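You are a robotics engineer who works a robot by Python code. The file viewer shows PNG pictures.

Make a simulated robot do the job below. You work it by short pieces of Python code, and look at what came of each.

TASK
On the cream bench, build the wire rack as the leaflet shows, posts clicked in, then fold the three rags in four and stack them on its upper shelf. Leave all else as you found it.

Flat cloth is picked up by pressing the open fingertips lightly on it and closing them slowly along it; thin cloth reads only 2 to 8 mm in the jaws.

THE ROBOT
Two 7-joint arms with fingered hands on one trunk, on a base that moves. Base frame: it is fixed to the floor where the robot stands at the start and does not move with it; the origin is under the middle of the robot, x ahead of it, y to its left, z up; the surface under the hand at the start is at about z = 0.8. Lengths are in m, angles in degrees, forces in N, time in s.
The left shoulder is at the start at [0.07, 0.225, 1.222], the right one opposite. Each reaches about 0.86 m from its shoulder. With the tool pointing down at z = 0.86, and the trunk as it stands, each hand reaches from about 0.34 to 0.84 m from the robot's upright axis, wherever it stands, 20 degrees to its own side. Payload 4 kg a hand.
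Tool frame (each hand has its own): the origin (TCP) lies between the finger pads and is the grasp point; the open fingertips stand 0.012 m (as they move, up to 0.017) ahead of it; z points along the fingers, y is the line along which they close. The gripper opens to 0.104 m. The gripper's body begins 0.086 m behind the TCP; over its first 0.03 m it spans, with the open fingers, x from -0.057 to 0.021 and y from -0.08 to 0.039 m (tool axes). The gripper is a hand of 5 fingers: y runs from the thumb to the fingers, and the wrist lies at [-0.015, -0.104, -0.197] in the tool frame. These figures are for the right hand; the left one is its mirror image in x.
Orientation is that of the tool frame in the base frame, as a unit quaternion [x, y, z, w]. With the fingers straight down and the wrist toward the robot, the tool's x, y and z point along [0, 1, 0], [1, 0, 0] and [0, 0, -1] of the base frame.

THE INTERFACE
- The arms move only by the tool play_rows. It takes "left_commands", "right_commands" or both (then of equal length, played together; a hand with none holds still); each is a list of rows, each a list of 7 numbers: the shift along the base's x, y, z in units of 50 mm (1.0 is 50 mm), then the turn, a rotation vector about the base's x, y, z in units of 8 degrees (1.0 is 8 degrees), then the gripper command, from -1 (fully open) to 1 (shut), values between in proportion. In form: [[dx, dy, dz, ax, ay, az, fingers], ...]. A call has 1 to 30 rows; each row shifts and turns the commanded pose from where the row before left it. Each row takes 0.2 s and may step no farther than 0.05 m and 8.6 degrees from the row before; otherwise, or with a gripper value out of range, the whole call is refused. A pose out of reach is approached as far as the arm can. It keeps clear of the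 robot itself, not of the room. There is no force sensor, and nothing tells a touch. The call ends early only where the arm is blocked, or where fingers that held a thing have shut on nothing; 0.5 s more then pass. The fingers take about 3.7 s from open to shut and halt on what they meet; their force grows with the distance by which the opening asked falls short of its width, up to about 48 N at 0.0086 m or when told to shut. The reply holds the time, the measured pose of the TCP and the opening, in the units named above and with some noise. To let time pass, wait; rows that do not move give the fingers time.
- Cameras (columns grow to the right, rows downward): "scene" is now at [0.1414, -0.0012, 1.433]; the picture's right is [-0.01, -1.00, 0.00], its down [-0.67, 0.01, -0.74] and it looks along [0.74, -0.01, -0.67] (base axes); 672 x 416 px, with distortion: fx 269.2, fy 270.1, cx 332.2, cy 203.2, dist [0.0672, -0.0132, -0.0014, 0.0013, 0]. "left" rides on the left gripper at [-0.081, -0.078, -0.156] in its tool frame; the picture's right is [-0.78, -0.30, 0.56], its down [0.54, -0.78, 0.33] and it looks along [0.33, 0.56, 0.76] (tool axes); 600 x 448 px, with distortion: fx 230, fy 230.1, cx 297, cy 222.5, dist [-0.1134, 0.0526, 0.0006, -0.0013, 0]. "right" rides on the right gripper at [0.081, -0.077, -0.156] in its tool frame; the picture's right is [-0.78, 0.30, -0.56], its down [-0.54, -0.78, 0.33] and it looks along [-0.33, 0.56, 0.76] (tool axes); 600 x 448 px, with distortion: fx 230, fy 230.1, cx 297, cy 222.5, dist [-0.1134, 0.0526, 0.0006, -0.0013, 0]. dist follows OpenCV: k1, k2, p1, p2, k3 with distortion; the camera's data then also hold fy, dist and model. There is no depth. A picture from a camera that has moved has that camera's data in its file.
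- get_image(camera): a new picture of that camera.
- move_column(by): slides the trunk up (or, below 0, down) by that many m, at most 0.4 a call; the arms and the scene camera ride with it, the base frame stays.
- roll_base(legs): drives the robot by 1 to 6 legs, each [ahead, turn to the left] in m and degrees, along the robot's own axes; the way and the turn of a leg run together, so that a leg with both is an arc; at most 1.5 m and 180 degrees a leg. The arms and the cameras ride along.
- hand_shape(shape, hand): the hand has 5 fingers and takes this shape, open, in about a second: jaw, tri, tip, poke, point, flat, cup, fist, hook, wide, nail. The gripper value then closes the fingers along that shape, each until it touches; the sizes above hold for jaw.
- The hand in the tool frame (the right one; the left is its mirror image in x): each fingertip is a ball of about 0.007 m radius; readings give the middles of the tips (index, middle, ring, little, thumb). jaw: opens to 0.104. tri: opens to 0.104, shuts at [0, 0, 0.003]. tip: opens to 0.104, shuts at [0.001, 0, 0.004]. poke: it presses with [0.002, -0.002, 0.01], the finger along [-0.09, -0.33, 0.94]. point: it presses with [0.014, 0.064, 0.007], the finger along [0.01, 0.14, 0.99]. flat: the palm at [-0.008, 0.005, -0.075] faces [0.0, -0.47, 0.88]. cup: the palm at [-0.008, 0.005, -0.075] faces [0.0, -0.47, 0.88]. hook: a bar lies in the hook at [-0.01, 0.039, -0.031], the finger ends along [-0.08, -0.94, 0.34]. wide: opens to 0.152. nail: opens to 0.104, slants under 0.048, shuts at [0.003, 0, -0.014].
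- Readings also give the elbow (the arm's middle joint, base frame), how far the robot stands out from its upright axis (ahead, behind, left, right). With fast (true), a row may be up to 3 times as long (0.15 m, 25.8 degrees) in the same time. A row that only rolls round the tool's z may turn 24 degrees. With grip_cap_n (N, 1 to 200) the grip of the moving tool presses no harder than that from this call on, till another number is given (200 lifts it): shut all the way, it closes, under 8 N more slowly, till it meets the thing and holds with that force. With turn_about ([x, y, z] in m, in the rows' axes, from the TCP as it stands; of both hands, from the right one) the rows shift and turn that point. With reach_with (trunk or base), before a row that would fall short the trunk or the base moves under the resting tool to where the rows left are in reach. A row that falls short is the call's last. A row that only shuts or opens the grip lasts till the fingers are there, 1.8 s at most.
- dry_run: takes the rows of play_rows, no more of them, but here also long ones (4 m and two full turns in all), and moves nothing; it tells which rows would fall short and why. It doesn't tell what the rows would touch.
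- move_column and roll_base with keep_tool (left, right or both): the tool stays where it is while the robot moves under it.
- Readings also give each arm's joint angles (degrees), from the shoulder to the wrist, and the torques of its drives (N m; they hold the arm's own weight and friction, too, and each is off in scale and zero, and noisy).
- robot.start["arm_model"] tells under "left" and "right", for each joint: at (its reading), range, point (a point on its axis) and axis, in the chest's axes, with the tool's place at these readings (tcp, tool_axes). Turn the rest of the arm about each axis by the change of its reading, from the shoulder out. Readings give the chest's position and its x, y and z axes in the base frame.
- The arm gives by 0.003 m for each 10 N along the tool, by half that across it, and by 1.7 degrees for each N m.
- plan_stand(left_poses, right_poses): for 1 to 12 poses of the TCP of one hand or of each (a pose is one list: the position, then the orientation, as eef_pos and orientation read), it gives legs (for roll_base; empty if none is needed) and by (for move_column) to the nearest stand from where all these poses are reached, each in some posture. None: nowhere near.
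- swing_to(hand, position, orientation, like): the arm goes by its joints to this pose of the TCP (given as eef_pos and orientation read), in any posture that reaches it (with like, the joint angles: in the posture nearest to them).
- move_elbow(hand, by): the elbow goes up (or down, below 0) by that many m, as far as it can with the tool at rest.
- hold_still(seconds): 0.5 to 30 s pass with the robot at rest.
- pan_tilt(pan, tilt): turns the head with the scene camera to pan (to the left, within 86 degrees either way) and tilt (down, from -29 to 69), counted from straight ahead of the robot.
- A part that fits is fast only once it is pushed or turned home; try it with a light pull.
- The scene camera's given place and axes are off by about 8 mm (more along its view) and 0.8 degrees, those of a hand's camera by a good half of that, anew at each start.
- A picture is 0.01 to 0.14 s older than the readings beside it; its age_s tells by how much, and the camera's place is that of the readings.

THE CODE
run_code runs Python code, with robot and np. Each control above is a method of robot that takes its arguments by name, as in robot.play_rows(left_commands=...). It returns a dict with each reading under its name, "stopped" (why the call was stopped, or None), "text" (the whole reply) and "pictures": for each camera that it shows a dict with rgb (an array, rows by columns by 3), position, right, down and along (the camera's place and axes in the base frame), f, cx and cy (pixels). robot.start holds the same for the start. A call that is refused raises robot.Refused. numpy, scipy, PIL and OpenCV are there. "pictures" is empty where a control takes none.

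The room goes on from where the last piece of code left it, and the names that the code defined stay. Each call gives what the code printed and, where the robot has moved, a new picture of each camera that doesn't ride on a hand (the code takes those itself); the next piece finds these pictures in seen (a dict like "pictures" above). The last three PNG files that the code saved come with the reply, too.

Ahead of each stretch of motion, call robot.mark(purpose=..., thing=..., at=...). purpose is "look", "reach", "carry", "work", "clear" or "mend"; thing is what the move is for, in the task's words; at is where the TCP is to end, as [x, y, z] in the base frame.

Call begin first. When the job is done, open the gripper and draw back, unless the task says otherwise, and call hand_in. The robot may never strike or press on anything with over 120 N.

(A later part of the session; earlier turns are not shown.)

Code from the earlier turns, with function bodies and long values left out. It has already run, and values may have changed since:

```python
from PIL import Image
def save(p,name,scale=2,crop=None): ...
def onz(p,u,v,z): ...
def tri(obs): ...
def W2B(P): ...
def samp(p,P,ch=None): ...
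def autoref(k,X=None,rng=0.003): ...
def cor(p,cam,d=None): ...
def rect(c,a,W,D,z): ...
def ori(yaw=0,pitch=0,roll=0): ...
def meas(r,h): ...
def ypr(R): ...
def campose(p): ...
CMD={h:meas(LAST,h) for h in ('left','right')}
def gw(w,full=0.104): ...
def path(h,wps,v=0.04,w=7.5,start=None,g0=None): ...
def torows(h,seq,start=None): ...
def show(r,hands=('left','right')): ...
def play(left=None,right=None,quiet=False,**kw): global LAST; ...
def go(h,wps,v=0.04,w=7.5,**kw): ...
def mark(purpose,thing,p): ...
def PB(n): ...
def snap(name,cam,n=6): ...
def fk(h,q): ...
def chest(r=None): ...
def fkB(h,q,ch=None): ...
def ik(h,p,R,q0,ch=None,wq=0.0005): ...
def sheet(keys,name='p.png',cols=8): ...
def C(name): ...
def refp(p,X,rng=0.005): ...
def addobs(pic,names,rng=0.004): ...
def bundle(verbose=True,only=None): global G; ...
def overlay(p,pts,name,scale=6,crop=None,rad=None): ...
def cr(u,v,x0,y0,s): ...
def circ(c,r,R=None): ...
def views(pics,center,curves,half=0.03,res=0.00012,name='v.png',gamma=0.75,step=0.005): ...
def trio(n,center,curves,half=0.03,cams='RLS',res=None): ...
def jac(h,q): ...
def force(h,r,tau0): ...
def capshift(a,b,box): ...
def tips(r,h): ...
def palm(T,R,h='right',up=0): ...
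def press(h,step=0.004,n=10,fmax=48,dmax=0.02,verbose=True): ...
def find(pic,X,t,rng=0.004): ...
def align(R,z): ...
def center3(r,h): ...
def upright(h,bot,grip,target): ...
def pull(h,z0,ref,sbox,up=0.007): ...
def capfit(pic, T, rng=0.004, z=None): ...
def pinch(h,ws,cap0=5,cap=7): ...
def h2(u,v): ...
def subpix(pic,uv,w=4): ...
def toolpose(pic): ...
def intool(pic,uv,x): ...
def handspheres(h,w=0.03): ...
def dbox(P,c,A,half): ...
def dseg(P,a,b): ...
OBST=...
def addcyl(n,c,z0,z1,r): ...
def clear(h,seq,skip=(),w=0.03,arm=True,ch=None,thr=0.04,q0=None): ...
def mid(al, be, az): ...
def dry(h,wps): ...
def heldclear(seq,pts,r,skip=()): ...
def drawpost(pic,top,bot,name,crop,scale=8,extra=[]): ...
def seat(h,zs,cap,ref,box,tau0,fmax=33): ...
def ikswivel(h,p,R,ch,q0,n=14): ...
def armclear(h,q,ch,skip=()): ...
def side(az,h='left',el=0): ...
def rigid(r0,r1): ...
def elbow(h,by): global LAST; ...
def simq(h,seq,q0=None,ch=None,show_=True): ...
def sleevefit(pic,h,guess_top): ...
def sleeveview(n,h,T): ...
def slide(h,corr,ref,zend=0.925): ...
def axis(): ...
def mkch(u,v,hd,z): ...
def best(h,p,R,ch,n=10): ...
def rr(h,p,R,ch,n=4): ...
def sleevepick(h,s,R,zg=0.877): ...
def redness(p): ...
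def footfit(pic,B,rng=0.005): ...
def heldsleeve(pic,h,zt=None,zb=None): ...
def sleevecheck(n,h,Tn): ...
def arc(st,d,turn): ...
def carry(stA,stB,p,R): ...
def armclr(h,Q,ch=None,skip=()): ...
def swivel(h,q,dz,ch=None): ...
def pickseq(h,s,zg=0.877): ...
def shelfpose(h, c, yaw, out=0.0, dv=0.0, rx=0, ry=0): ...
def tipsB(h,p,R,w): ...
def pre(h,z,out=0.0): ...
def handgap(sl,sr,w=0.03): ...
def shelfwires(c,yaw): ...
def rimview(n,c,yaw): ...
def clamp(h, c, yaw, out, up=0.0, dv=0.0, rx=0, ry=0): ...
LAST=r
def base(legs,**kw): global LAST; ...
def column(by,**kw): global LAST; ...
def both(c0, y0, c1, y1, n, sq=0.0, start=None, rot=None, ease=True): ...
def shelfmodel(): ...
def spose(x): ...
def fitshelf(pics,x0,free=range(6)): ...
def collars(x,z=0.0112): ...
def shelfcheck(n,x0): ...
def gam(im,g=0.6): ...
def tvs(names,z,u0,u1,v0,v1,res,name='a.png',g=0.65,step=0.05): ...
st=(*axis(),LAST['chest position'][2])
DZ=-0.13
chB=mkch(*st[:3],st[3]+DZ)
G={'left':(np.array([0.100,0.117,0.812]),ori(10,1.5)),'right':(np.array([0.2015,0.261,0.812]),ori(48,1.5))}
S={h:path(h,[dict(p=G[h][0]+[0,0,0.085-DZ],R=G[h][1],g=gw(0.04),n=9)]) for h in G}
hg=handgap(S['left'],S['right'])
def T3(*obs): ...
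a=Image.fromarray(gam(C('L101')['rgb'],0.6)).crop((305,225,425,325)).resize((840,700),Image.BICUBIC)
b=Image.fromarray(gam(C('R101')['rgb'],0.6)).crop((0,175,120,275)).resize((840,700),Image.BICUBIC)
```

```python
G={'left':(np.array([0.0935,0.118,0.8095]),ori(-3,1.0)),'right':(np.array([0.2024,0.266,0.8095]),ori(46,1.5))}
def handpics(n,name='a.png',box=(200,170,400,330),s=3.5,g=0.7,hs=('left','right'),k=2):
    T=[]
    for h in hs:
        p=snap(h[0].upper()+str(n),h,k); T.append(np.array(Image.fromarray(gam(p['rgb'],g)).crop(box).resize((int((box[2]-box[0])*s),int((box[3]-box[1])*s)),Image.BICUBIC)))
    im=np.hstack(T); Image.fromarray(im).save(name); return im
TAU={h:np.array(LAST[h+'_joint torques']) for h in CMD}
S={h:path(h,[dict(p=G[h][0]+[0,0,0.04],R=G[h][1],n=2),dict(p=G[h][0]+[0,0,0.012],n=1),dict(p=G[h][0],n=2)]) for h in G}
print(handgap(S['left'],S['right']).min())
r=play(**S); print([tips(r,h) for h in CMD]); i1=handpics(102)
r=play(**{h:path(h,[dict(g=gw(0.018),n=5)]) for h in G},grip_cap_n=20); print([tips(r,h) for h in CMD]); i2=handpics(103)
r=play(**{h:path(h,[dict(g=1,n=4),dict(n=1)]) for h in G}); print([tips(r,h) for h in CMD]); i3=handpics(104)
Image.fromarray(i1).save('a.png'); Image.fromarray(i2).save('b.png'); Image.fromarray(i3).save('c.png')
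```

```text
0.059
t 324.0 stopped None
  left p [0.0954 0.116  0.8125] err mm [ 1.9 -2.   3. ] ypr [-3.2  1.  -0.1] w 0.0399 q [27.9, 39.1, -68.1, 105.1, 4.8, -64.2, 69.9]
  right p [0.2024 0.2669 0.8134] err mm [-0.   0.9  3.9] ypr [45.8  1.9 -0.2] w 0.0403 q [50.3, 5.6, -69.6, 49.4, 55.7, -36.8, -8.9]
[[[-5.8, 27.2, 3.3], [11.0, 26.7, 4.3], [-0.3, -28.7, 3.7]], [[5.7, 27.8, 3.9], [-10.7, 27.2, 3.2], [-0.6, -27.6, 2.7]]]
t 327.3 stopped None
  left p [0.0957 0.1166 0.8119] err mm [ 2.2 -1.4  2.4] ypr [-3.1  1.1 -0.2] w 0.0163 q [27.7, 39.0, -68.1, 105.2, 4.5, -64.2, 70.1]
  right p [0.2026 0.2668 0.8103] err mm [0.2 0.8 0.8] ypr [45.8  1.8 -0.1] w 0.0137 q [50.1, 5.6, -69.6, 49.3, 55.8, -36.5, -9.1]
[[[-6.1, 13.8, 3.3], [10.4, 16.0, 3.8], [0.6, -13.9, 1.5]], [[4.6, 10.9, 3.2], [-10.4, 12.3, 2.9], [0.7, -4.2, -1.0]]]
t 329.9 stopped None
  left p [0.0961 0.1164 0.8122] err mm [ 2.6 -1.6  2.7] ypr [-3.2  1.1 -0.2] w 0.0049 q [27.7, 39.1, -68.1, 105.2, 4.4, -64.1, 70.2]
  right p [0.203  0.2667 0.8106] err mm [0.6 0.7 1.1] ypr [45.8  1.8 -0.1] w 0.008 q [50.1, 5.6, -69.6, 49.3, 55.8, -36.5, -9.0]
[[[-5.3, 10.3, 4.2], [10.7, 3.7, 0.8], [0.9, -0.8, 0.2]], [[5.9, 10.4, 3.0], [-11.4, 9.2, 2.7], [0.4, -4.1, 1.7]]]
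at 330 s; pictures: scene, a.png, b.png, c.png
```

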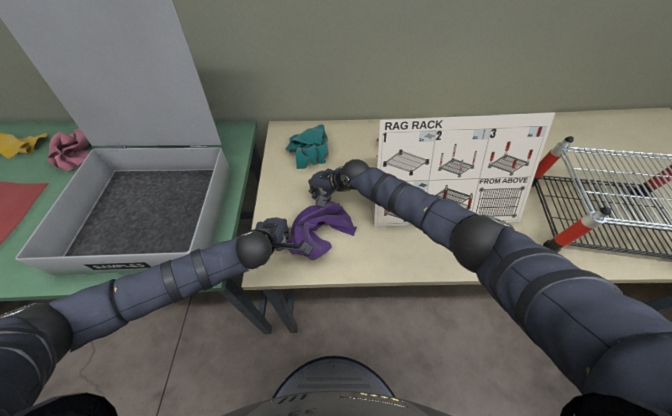

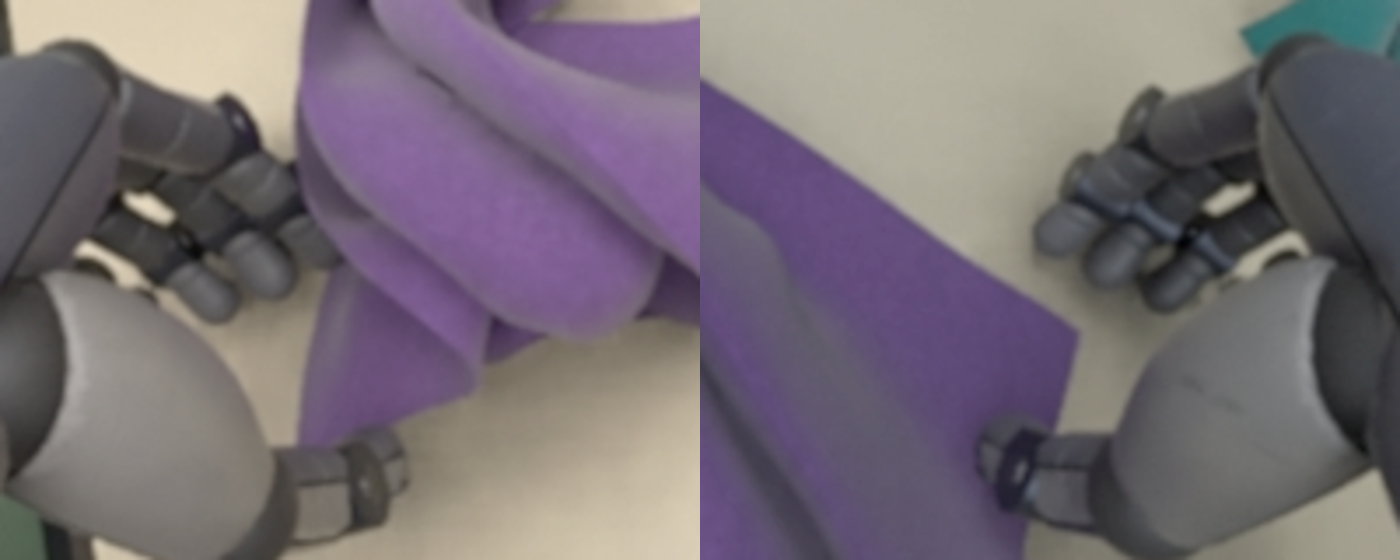

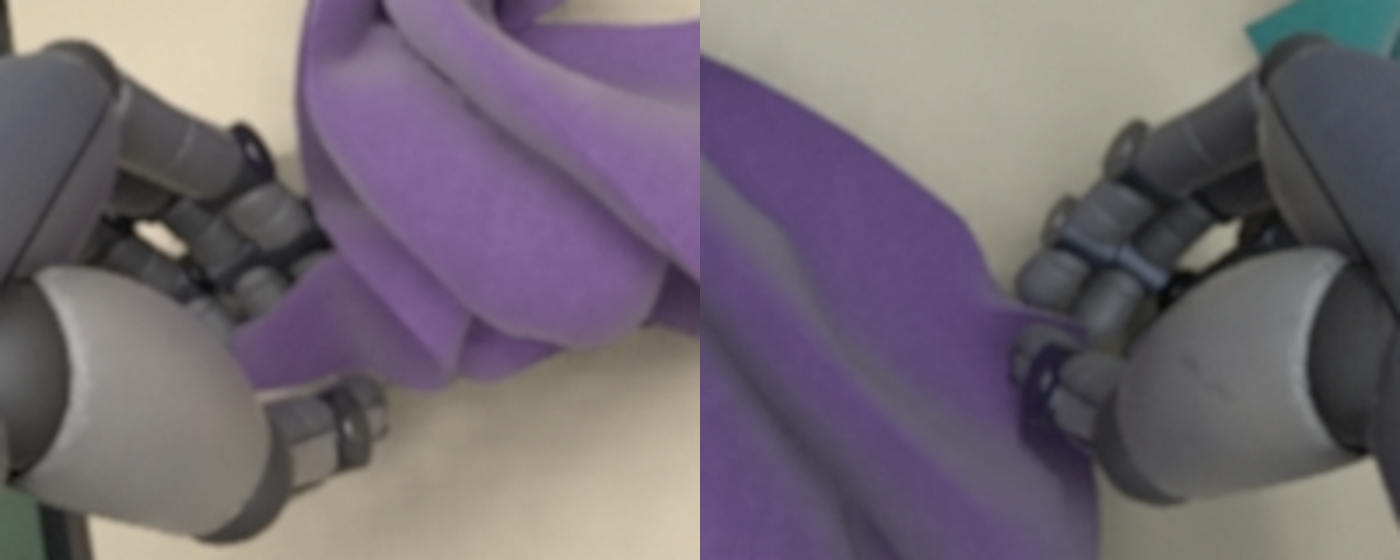

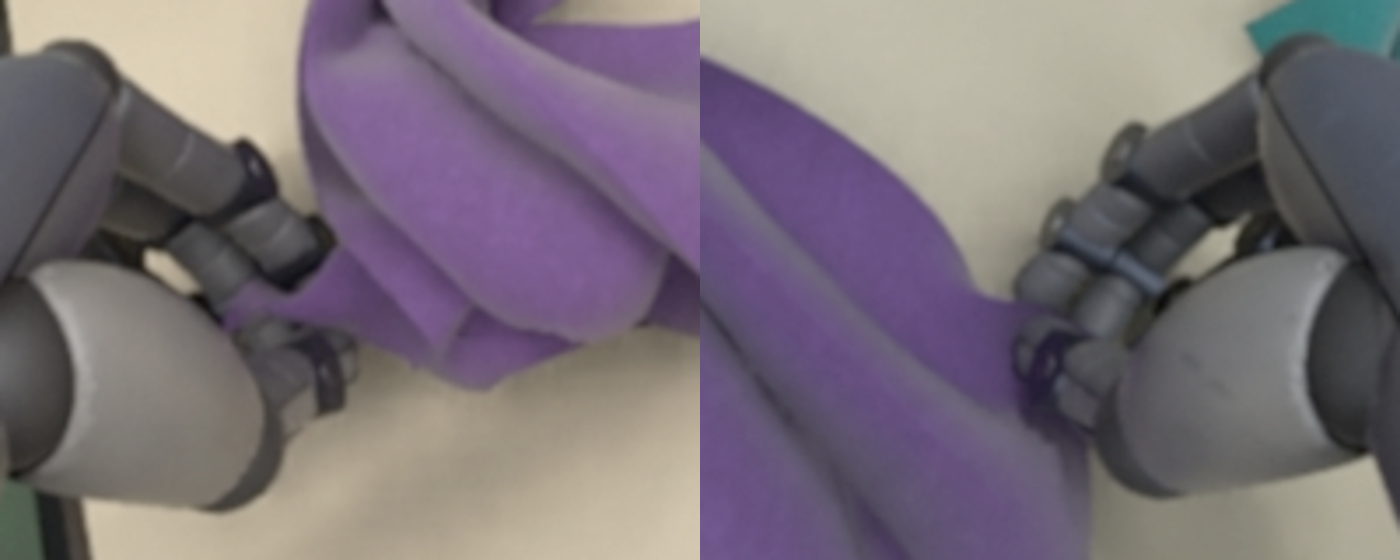

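```python
mark('work','purple rag',[0.3,0.1,1.1])
S={'left':path('left',[dict(p=CMD['left'][0]+[0,0,0.012],n=1),dict(p=CMD['left'][0]+[-0.005,0,0.055],n=3)]),'right':path('right',[dict(p=CMD['right'][0]+[0,0,0.012],n=1),dict(p=CMD['right'][0]+[0.005,-0.005,0.055],n=3)])}
r=play(**S); print([tips(r,h) for h in CMD]); handpics(105,box=(170,140,430,360),s=2.8)
```

```text
t 331.2 stopped None
  left p [0.0905 0.1158 0.8648] err mm [ 2.  -2.2  0.3] ypr [-3.1  1.  -0.1] w 0.0027 q [30.2, 42.1, -65.4, 113.6, 9.7, -71.0, 67.6]
  right p [0.2078 0.2616 0.864 ] err mm [ 0.4  0.6 -0.5] ypr [45.8  1.7 -0.1] w 0.0046 q [52.6, 11.2, -69.7, 62.5, 52.6, -43.9, -0.4]
[[[-6.3, 10.0, 4.2], [11.4, 3.1, 1.4], [0.7, 0.9, -1.1]], [[7.0, 10.6, 3.9], [-11.7, 8.9, 4.1], [0.8, -3.2, 1.3]]]
at 331 s; pictures: scene, a.png
```

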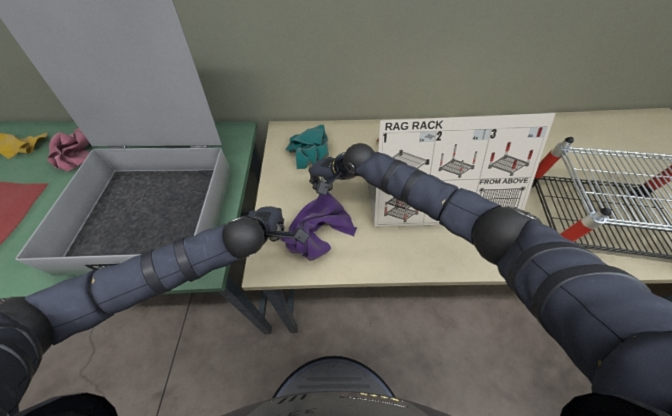

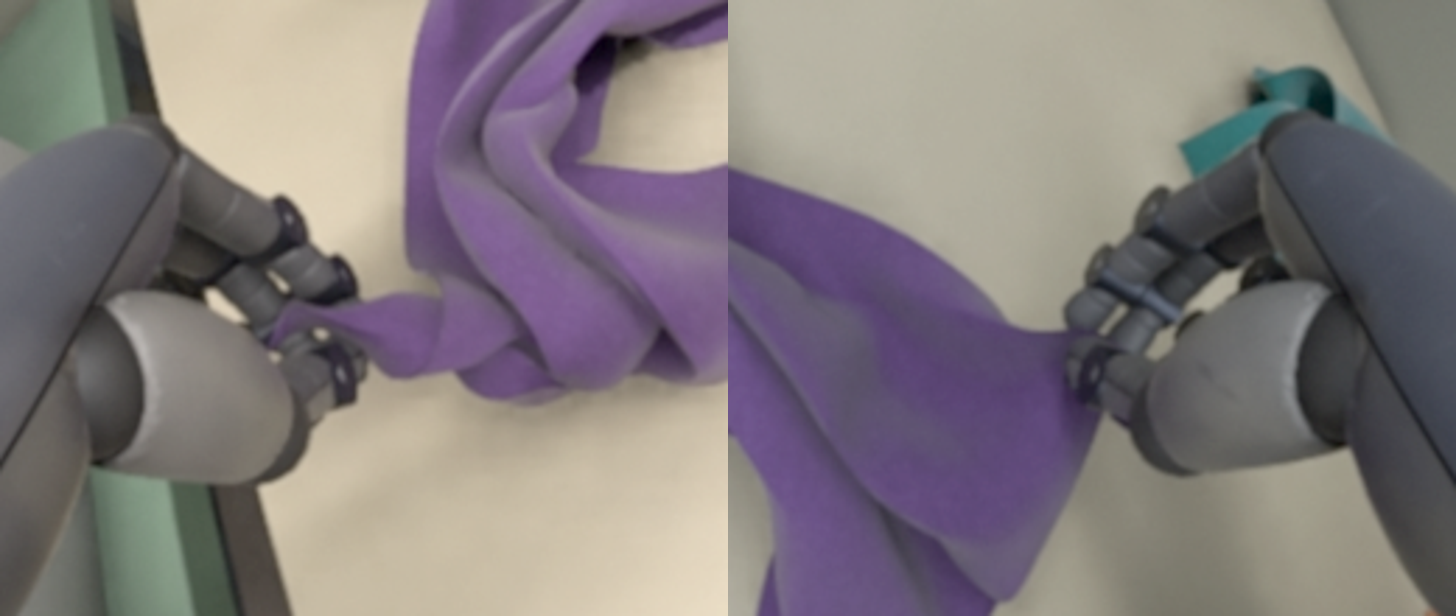

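```python
S={'left':path('left',[dict(p=[0.07,0.13,0.98],R=ori(-4,8),n=5),dict(p=[0.055,0.15,1.13],R=ori(-5,25),n=6)]),'right':path('right',[dict(p=[0.245,0.20,0.98],R=ori(22,8),n=5),dict(p=[0.275,0.15,1.13],R=ori(5,25),n=6)])}
for h in S: Q=simq(h,S[h]); armclr(h,Q); clear(h,S[h],arm=False,w=0.01)
hg=handgap(S['left'],S['right'],0.005); print(hg)
if hg.min()>0.015:
    r=play(**S); print([tips(r,h) for h in CMD])
    p=snap('S106','scene',4); save(gam(p['rgb'],0.8),'s.png',4,(170,80,450,320)); handpics(106,box=(0,0,600,448),s=1.3)
```

```text
q end [ 46.  55. -51. 140.  18. -82.  64.] max step 3.0 min margin 4.0 joint 4 err 0.0 elbow [-0.26 -0.12  1.17]
arm clearance {}
clearance (m,row,sphere of 84): {} q end 
q end [ 48.  23. -57. 130.   3. -99.  58.] max step 12.0 min margin 14.0 joint 4 err 0.0 elbow [ 0.57 -0.06  1.1 ]
arm clearance {}
clearance (m,row,sphere of 84): {} q end 
[0.06  0.05  0.042 0.035 0.029 0.027 0.025 0.024 0.025 0.026 0.028]
t 334.1 stopped None
  left p [0.0566 0.1478 1.1303] err mm [ 1.6 -2.2  0.3] ypr [-5.3 24.9  0. ] w 0.0027 q [46.3, 55.3, -50.7, 140.1, 18.5, -82.4, 64.5]
  right p [0.2752 0.1498 1.1295] err mm [ 0.2 -0.2 -0.5] ypr [ 4.9 25.   0.2] w 0.0034 q [49.3, 23.5, -58.2, 130.3, 4.1, -98.6, 59.0]
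[[[-6.3, 10.0, 4.2], [11.4, 3.1, 1.4], [0.7, 0.9, -1.1]], [[6.4, 10.4, 4.0], [-11.6, 8.9, 3.5], [0.0, -3.4, 1.3]]]
at 336 s; pictures: scene, s.png, a.png
```

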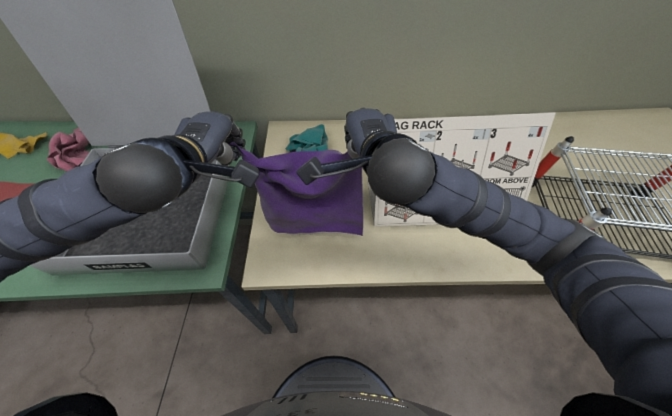

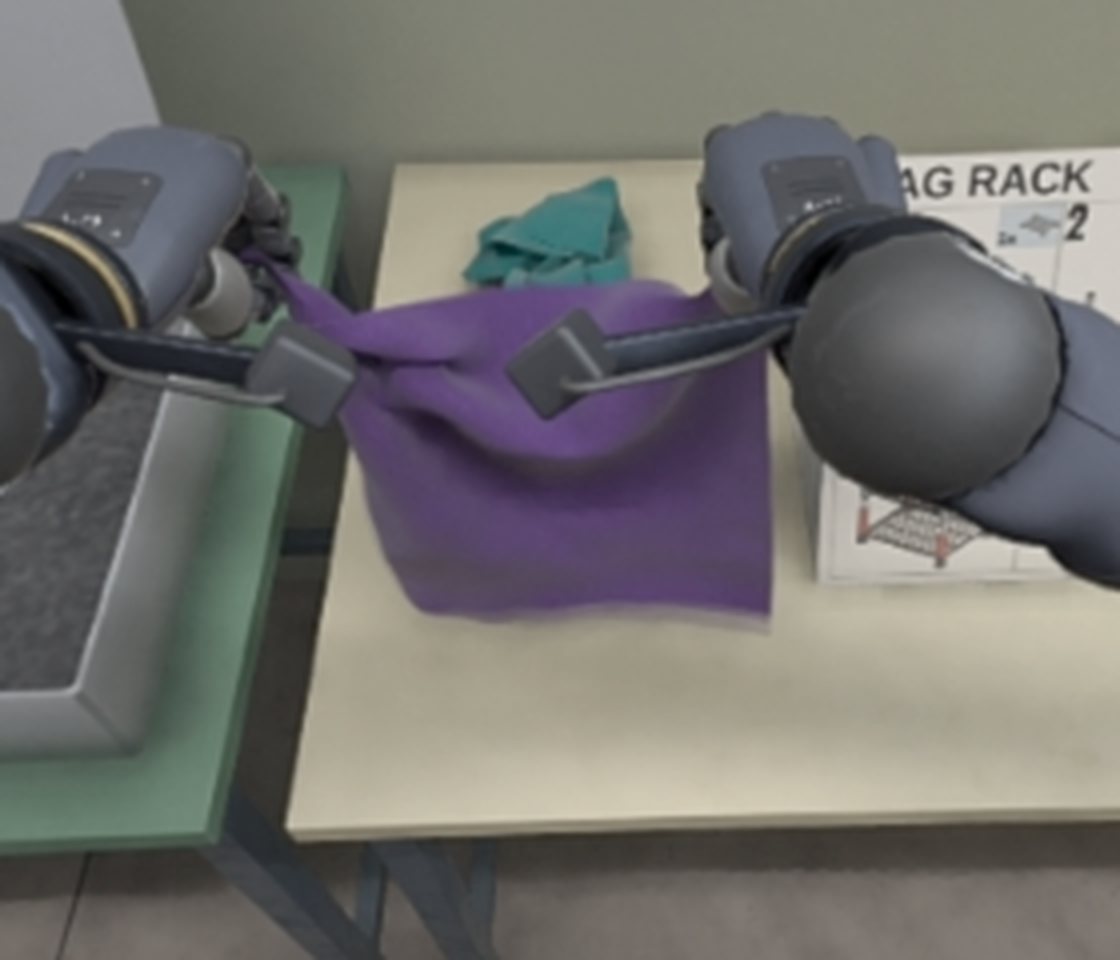

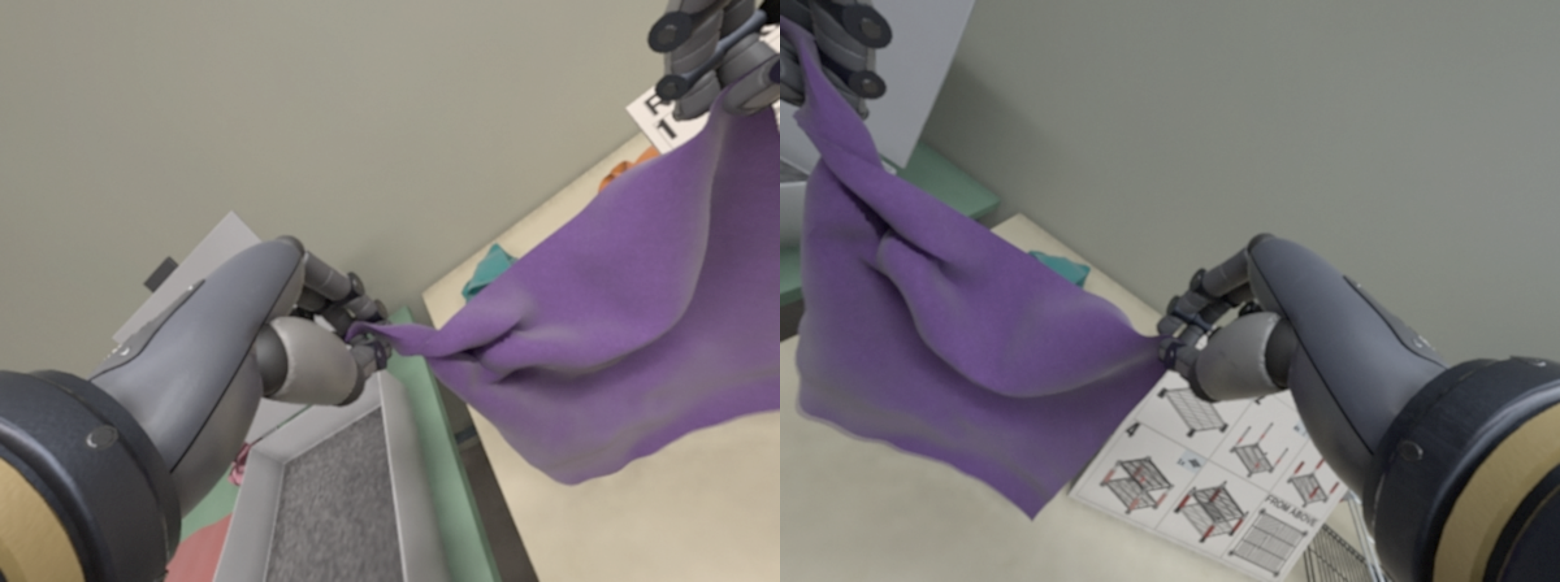

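```python
pl=snap('L107','left',2); pr=snap('R107','right',2); ps=snap('S107','scene',3)
a=Image.fromarray(gam(pl['rgb'],0.6)).crop((250,200,450,340)).resize((1200,840),Image.BICUBIC); a.save('a.png')
b=Image.fromarray(gam(pr['rgb'],0.6)).crop((0,0,180,260)).resize((720,1040),Image.BICUBIC); b.save('b.png')
save(gam(ps['rgb'],0.7),'s.png',7,(215,125,385,250))
```

```text
at 336 s; pictures: a.png, b.png, s.png
```

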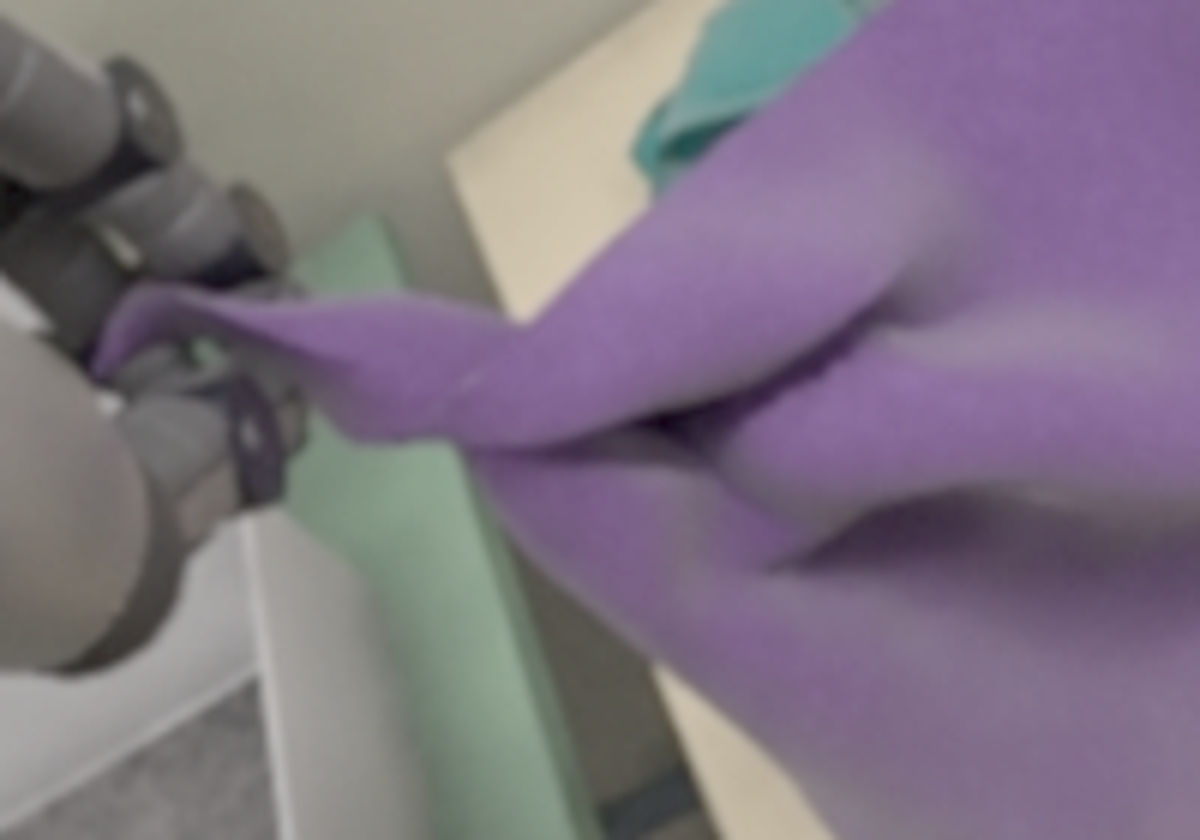

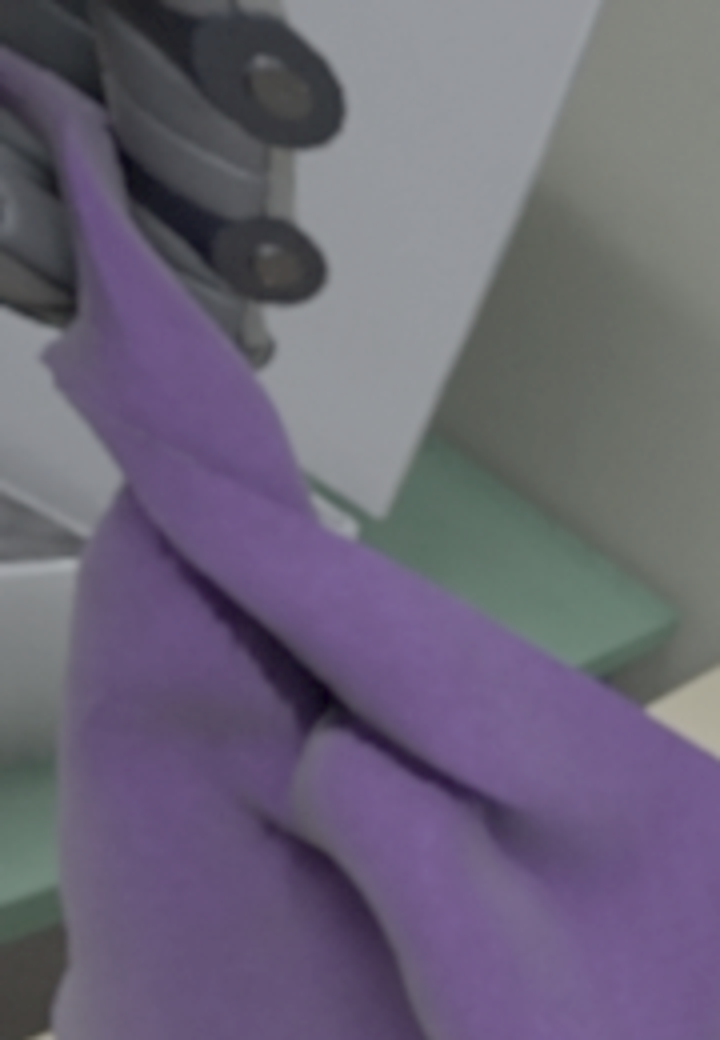

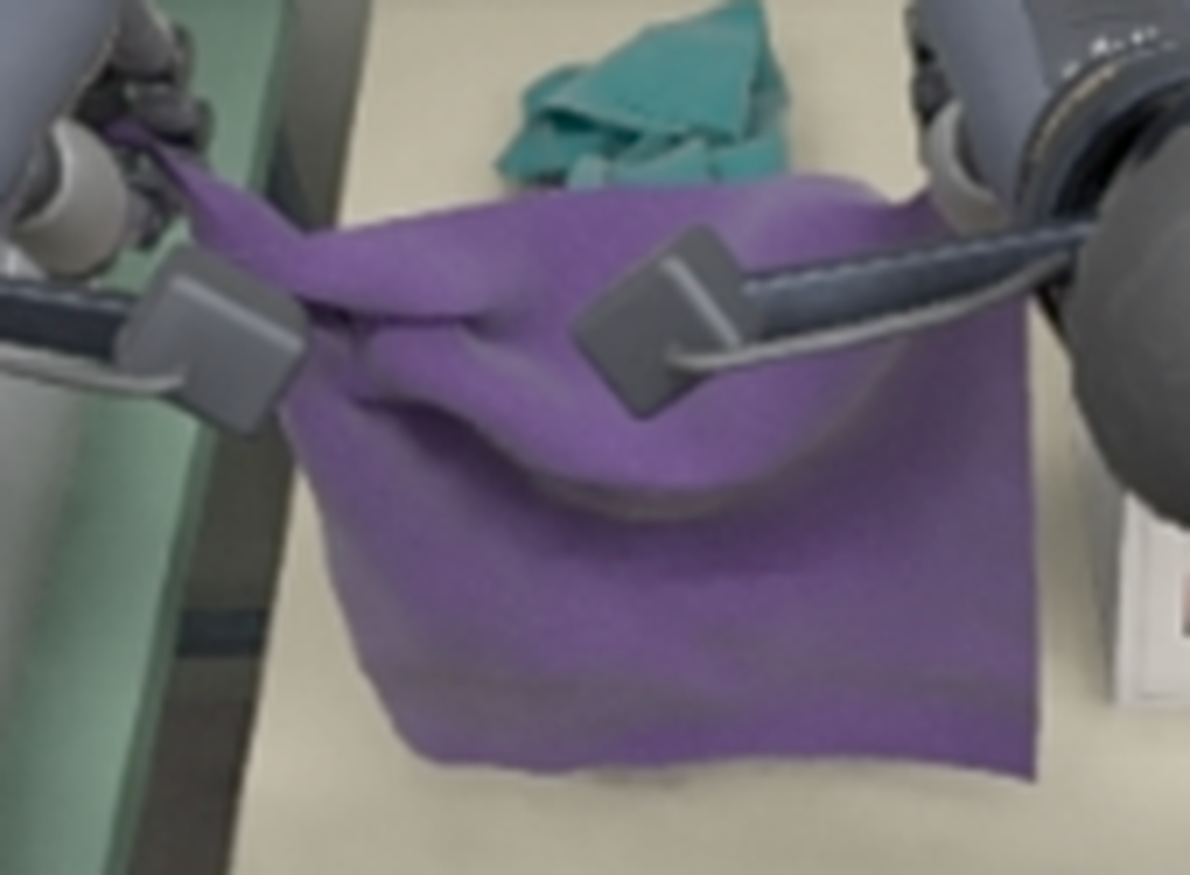

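```python
mark('mend','purple rag',[0.03,0.13,0.95])
pR=np.array([0.25,0.19,1.19])
SL=path('left',[dict(p=[0.075,0.155,1.06],R=ori(-5,20,-12),n=3),dict(p=[0.12,0.16,1.0],R=ori(-5,15,-30),n=3),dict(g=gw(0.05),n=1,gnow=True),dict(p=[0.02,0.13,0.99],R=ori(-5,12,-50),n=4)])
SR=path('right',[dict(p=pR,R=ori(5,30),n=6)]); SR=SR+[SR[-1]]*(len(SL)-len(SR))
print(SL[-1][1].apply([0,0,1]))
for h,s in (('left',SL),('right',SR)): Q=simq(h,s); armclr(h,Q); clear(h,s,arm=False,w=0.03)
print(handgap(SL,SR,0.01), [round(np.linalg.norm(a[0]-b[0]),3) for a,b in zip(SL,SR)])
```

```text
[ 0.7748  0.0664 -0.6287]
q end [ 51.  76. -88. 110.  34.   9.  85.] max step 19.0 min margin 6.0 joint 4 err 0.0 elbow [-0.31 -0.19  1.24]
arm clearance {}
clearance (m,row,sphere of 84): {} q end 
q end [ 57.  17. -56. 123.   5. -98.  56.] max step 2.0 min margin 15.0 joint 4 err 0.0 elbow [ 0.54 -0.02  1.14]
arm clearance {}
clearance (m,row,sphere of 84): {} q end 
[0.032 0.042 0.057 0.07  0.087 0.107 0.107 0.133 0.165 0.199 0.236] [np.float64(0.212), np.float64(0.209), np.float64(0.213), np.float64(0.214), np.float64(0.22), np.float64(0.232), np.float64(0.232), np.float64(0.25), np.float64(0.269), np.float64(0.289), np.float64(0.311)]
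at 336 s; pictures: none, as the robot has not moved
```

```python
SL=path('left',[dict(p=[0.075,0.155,1.06],R=ori(-5,20,-8),n=3),dict(p=[0.12,0.16,1.0],R=ori(-5,15,-20),n=3),dict(g=gw(0.05),n=1,gnow=True),dict(p=[0.04,0.13,1.0],R=ori(-5,12,-32),n=3)])
SR=path('right',[dict(p=pR,R=ori(5,30),n=6)])
r=play(left=SL,right=SR); print([tips(r,h) for h in CMD])
import time; time.sleep(2)
def look3(n,sbox=(200,80,440,300),ss=4,g=0.7):
    p=snap('S%d'%n,'scene',3); save(gam(p['rgb'],g),'s.png',ss,sbox); pl=snap('L%d'%n,'left',2); pr=snap('R%d'%n,'right',2); save(gam(pl['rgb'],g),'l.png',2); save(gam(pr['rgb'],g),'r.png',2)
look3(108)
```

```text
t 339.9 stopped None
  left p [0.0421 0.1283 1.0007] err mm [ 2.1 -1.7  0.7] ypr [ -5.1  11.9 -31.9] w 0.0498 q [25.3, 71.1, -51.1, 122.8, 34.4, -25.9, 70.6]
  right p [0.25   0.1897 1.19  ] err mm [ 0.  -0.3  0. ] ypr [ 5.2 29.9 -0.1] w 0.0034 q [57.6, 17.6, -56.4, 123.0, 5.1, -98.1, 56.5]
[[[-5.6, 31.3, 3.4], [11.2, 32.5, 3.9], [0.3, -32.7, 3.2]], [[6.4, 10.4, 4.0], [-11.6, 8.9, 3.5], [-0.8, -3.4, 0.5]]]
at 343 s; pictures: scene, s.png, l.png, r.png
```

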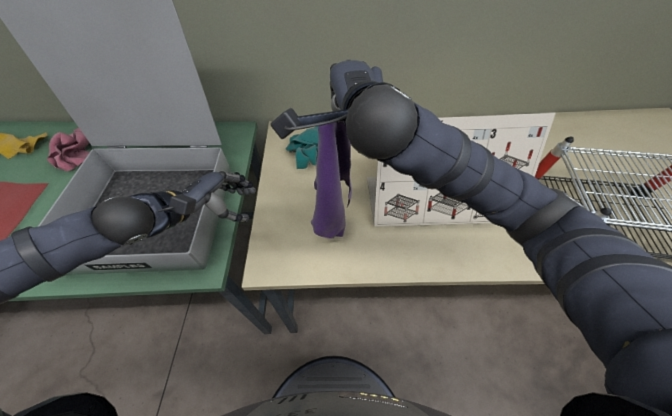

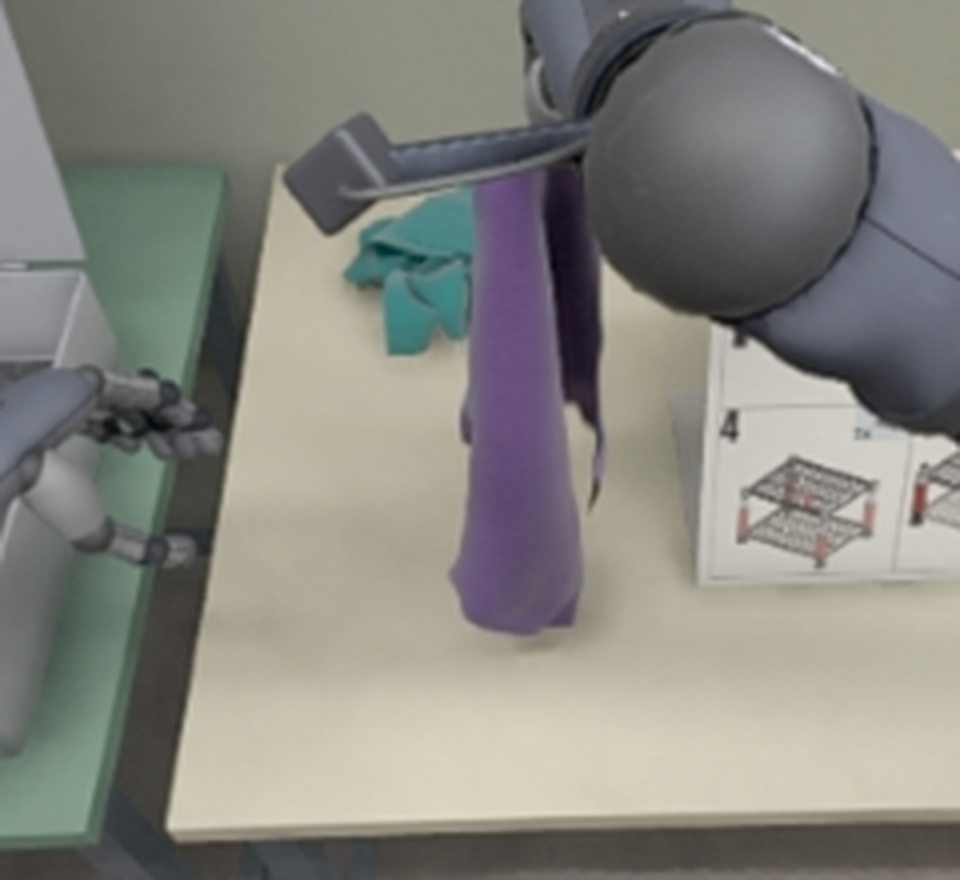

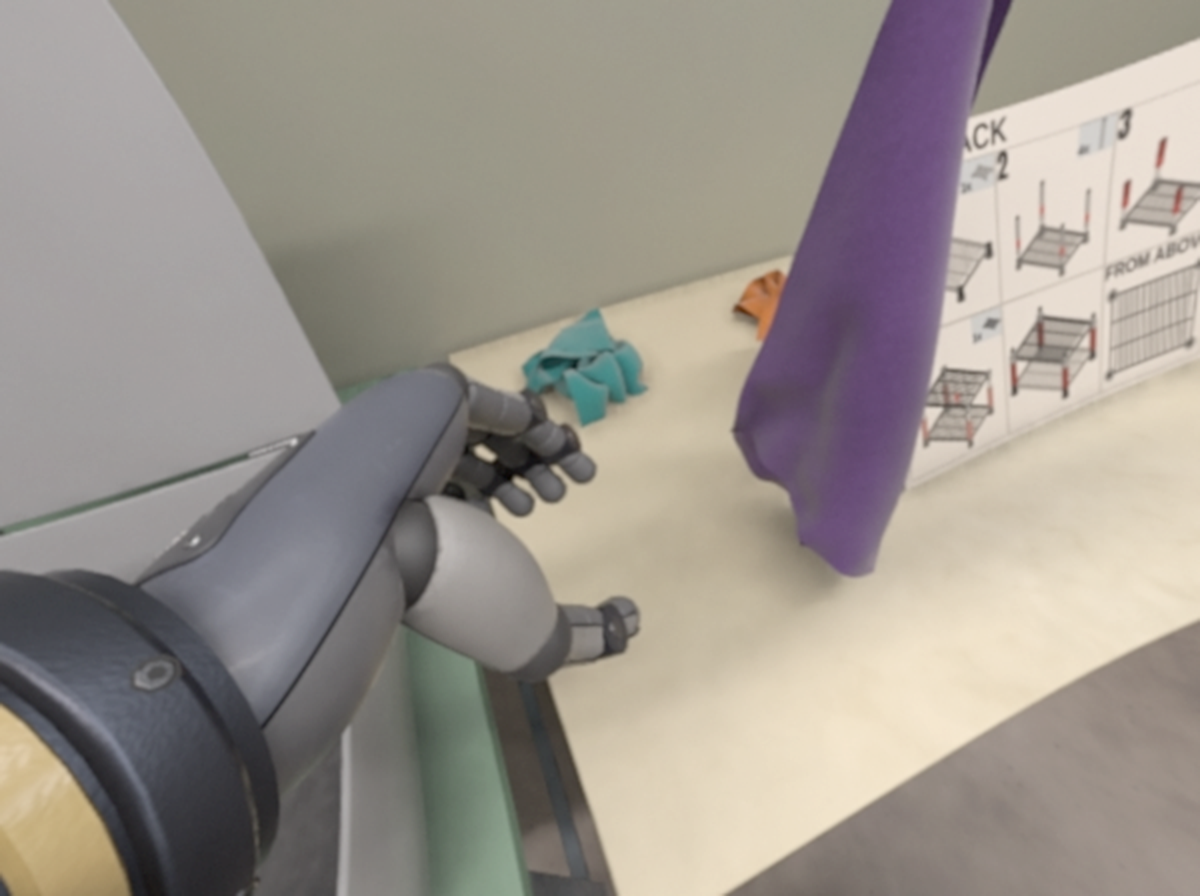

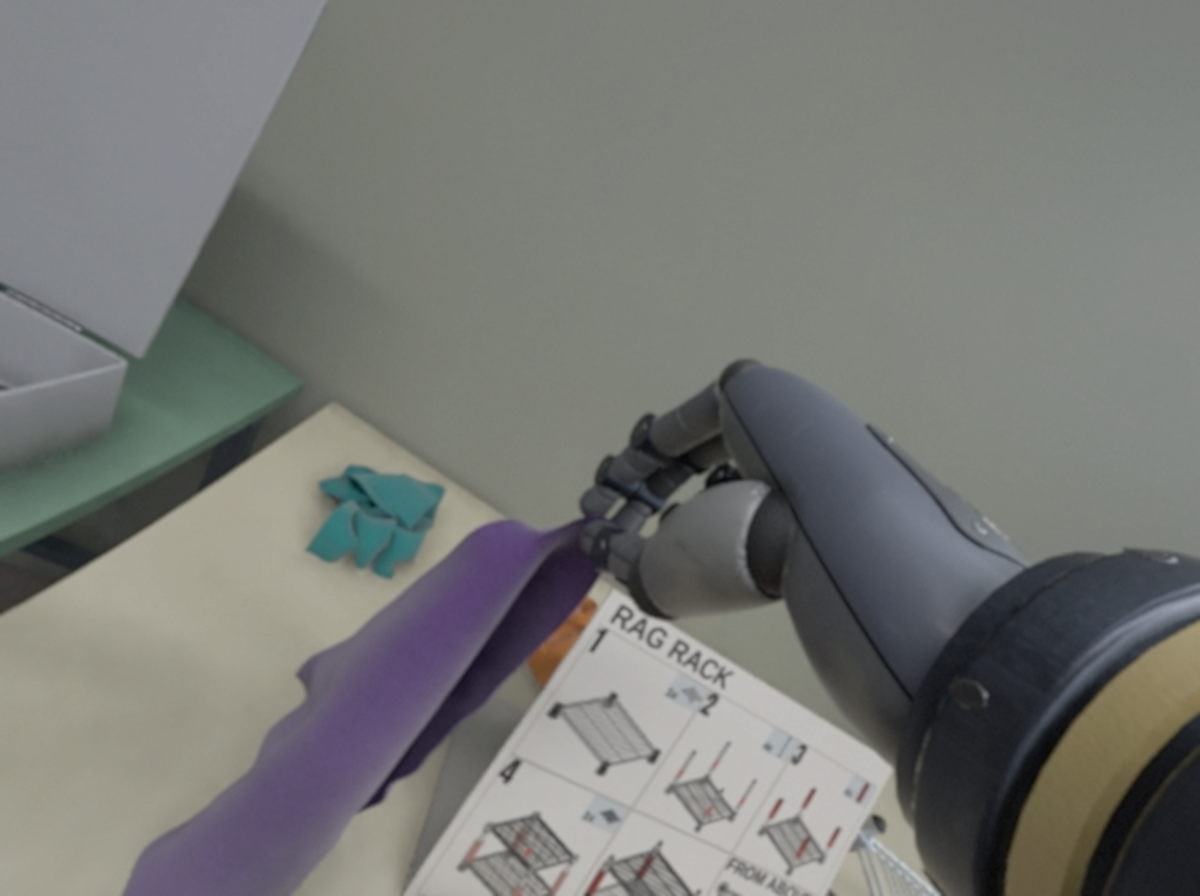

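```python
T=[];U=[]
for i in range(6):
    r_=robot.get_image(camera='scene'); p=r_['pictures']['scene']; T.append(np.array(Image.fromarray(gam(p['rgb'],0.55)).crop((300,130,365,250)).resize((260,480),Image.BICUBIC)))
    r_=robot.get_image(camera='left'); p=r_['pictures']['left']; U.append(np.array(Image.fromarray(gam(p['rgb'],0.55)).crop((350,70,480,310)).resize((260,480),Image.BICUBIC)))
    time.sleep(0.1)
Image.fromarray(np.vstack([np.hstack(T),np.hstack(U)])).save('a.png'); print(r_['text'][:200])
```

```text
taken
at 343 s; pictures: a.png
```

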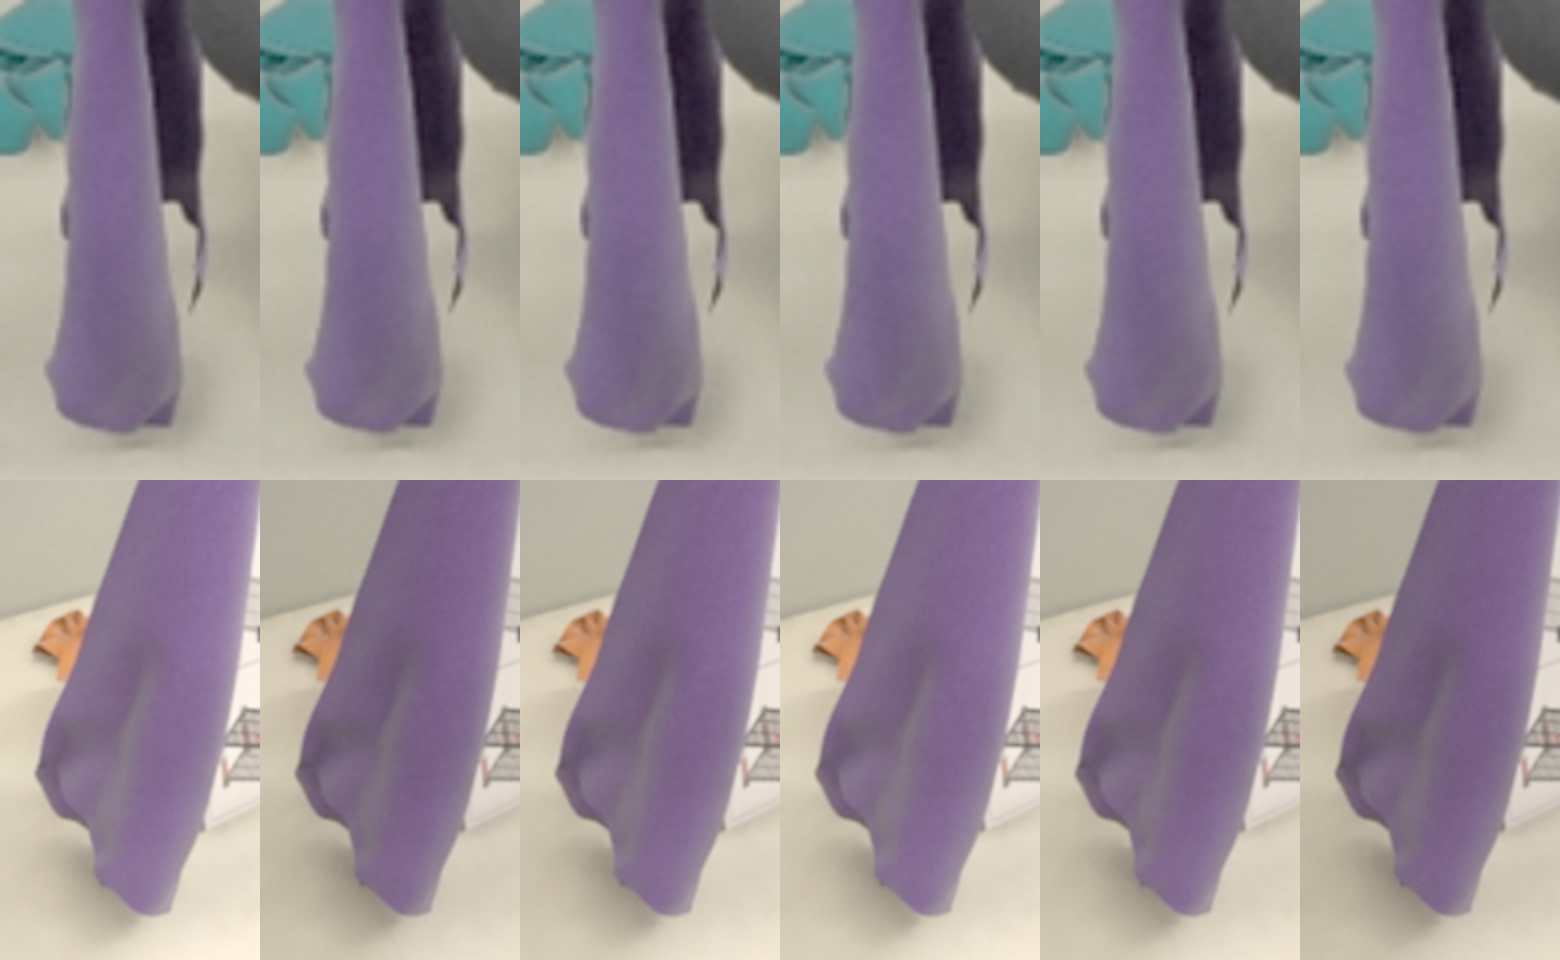

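```python
look3(109)
def T3(*obs):
    X,res=tri([(C(n),u,v) for n,u,v in obs]); return W2B(X),np.round(res,1).tolist()
a=np.array(Image.fromarray(gam(C('R109')['rgb'],0.5)).crop((50,240,330,448)).resize((1260,936),Image.BICUBIC)); Image.fromarray(a).save('r.png')
save(gam(C('S109')['rgb'],0.5),'s.png',8,(295,115,375,250))
print('C',T3(('S109',348,208),('R109',181.5,404)))
print('side',T3(('L109',367.5,216),('R109',149,336.5),('S109',316,186)))
print('bottom',T3(('L109',427,287),('S109',332,238)))
print('bump',T3(('L109',400,270),('S109',311.5,223),('R109',72,428)))
```

```text
C (array([0.2801, 0.1824, 0.8904]), [[-0.1, 0.1], [0.3, -0.1]])
side (array([0.192 , 0.2331, 0.9139]), [[-1.6, -3.7], [2.3, -0.1], [-0.8, 2.8]])
bottom (array([0.2346, 0.1203, 0.8349]), [[-0.3, -1.1], [-0.1, 0.6]])
bump (array([0.1817, 0.1357, 0.894 ]), [[-0.0, -0.2], [-0.2, 0.2], [0.6, -0.2]])
at 343 s; pictures: l.png, r.png, s.png
```

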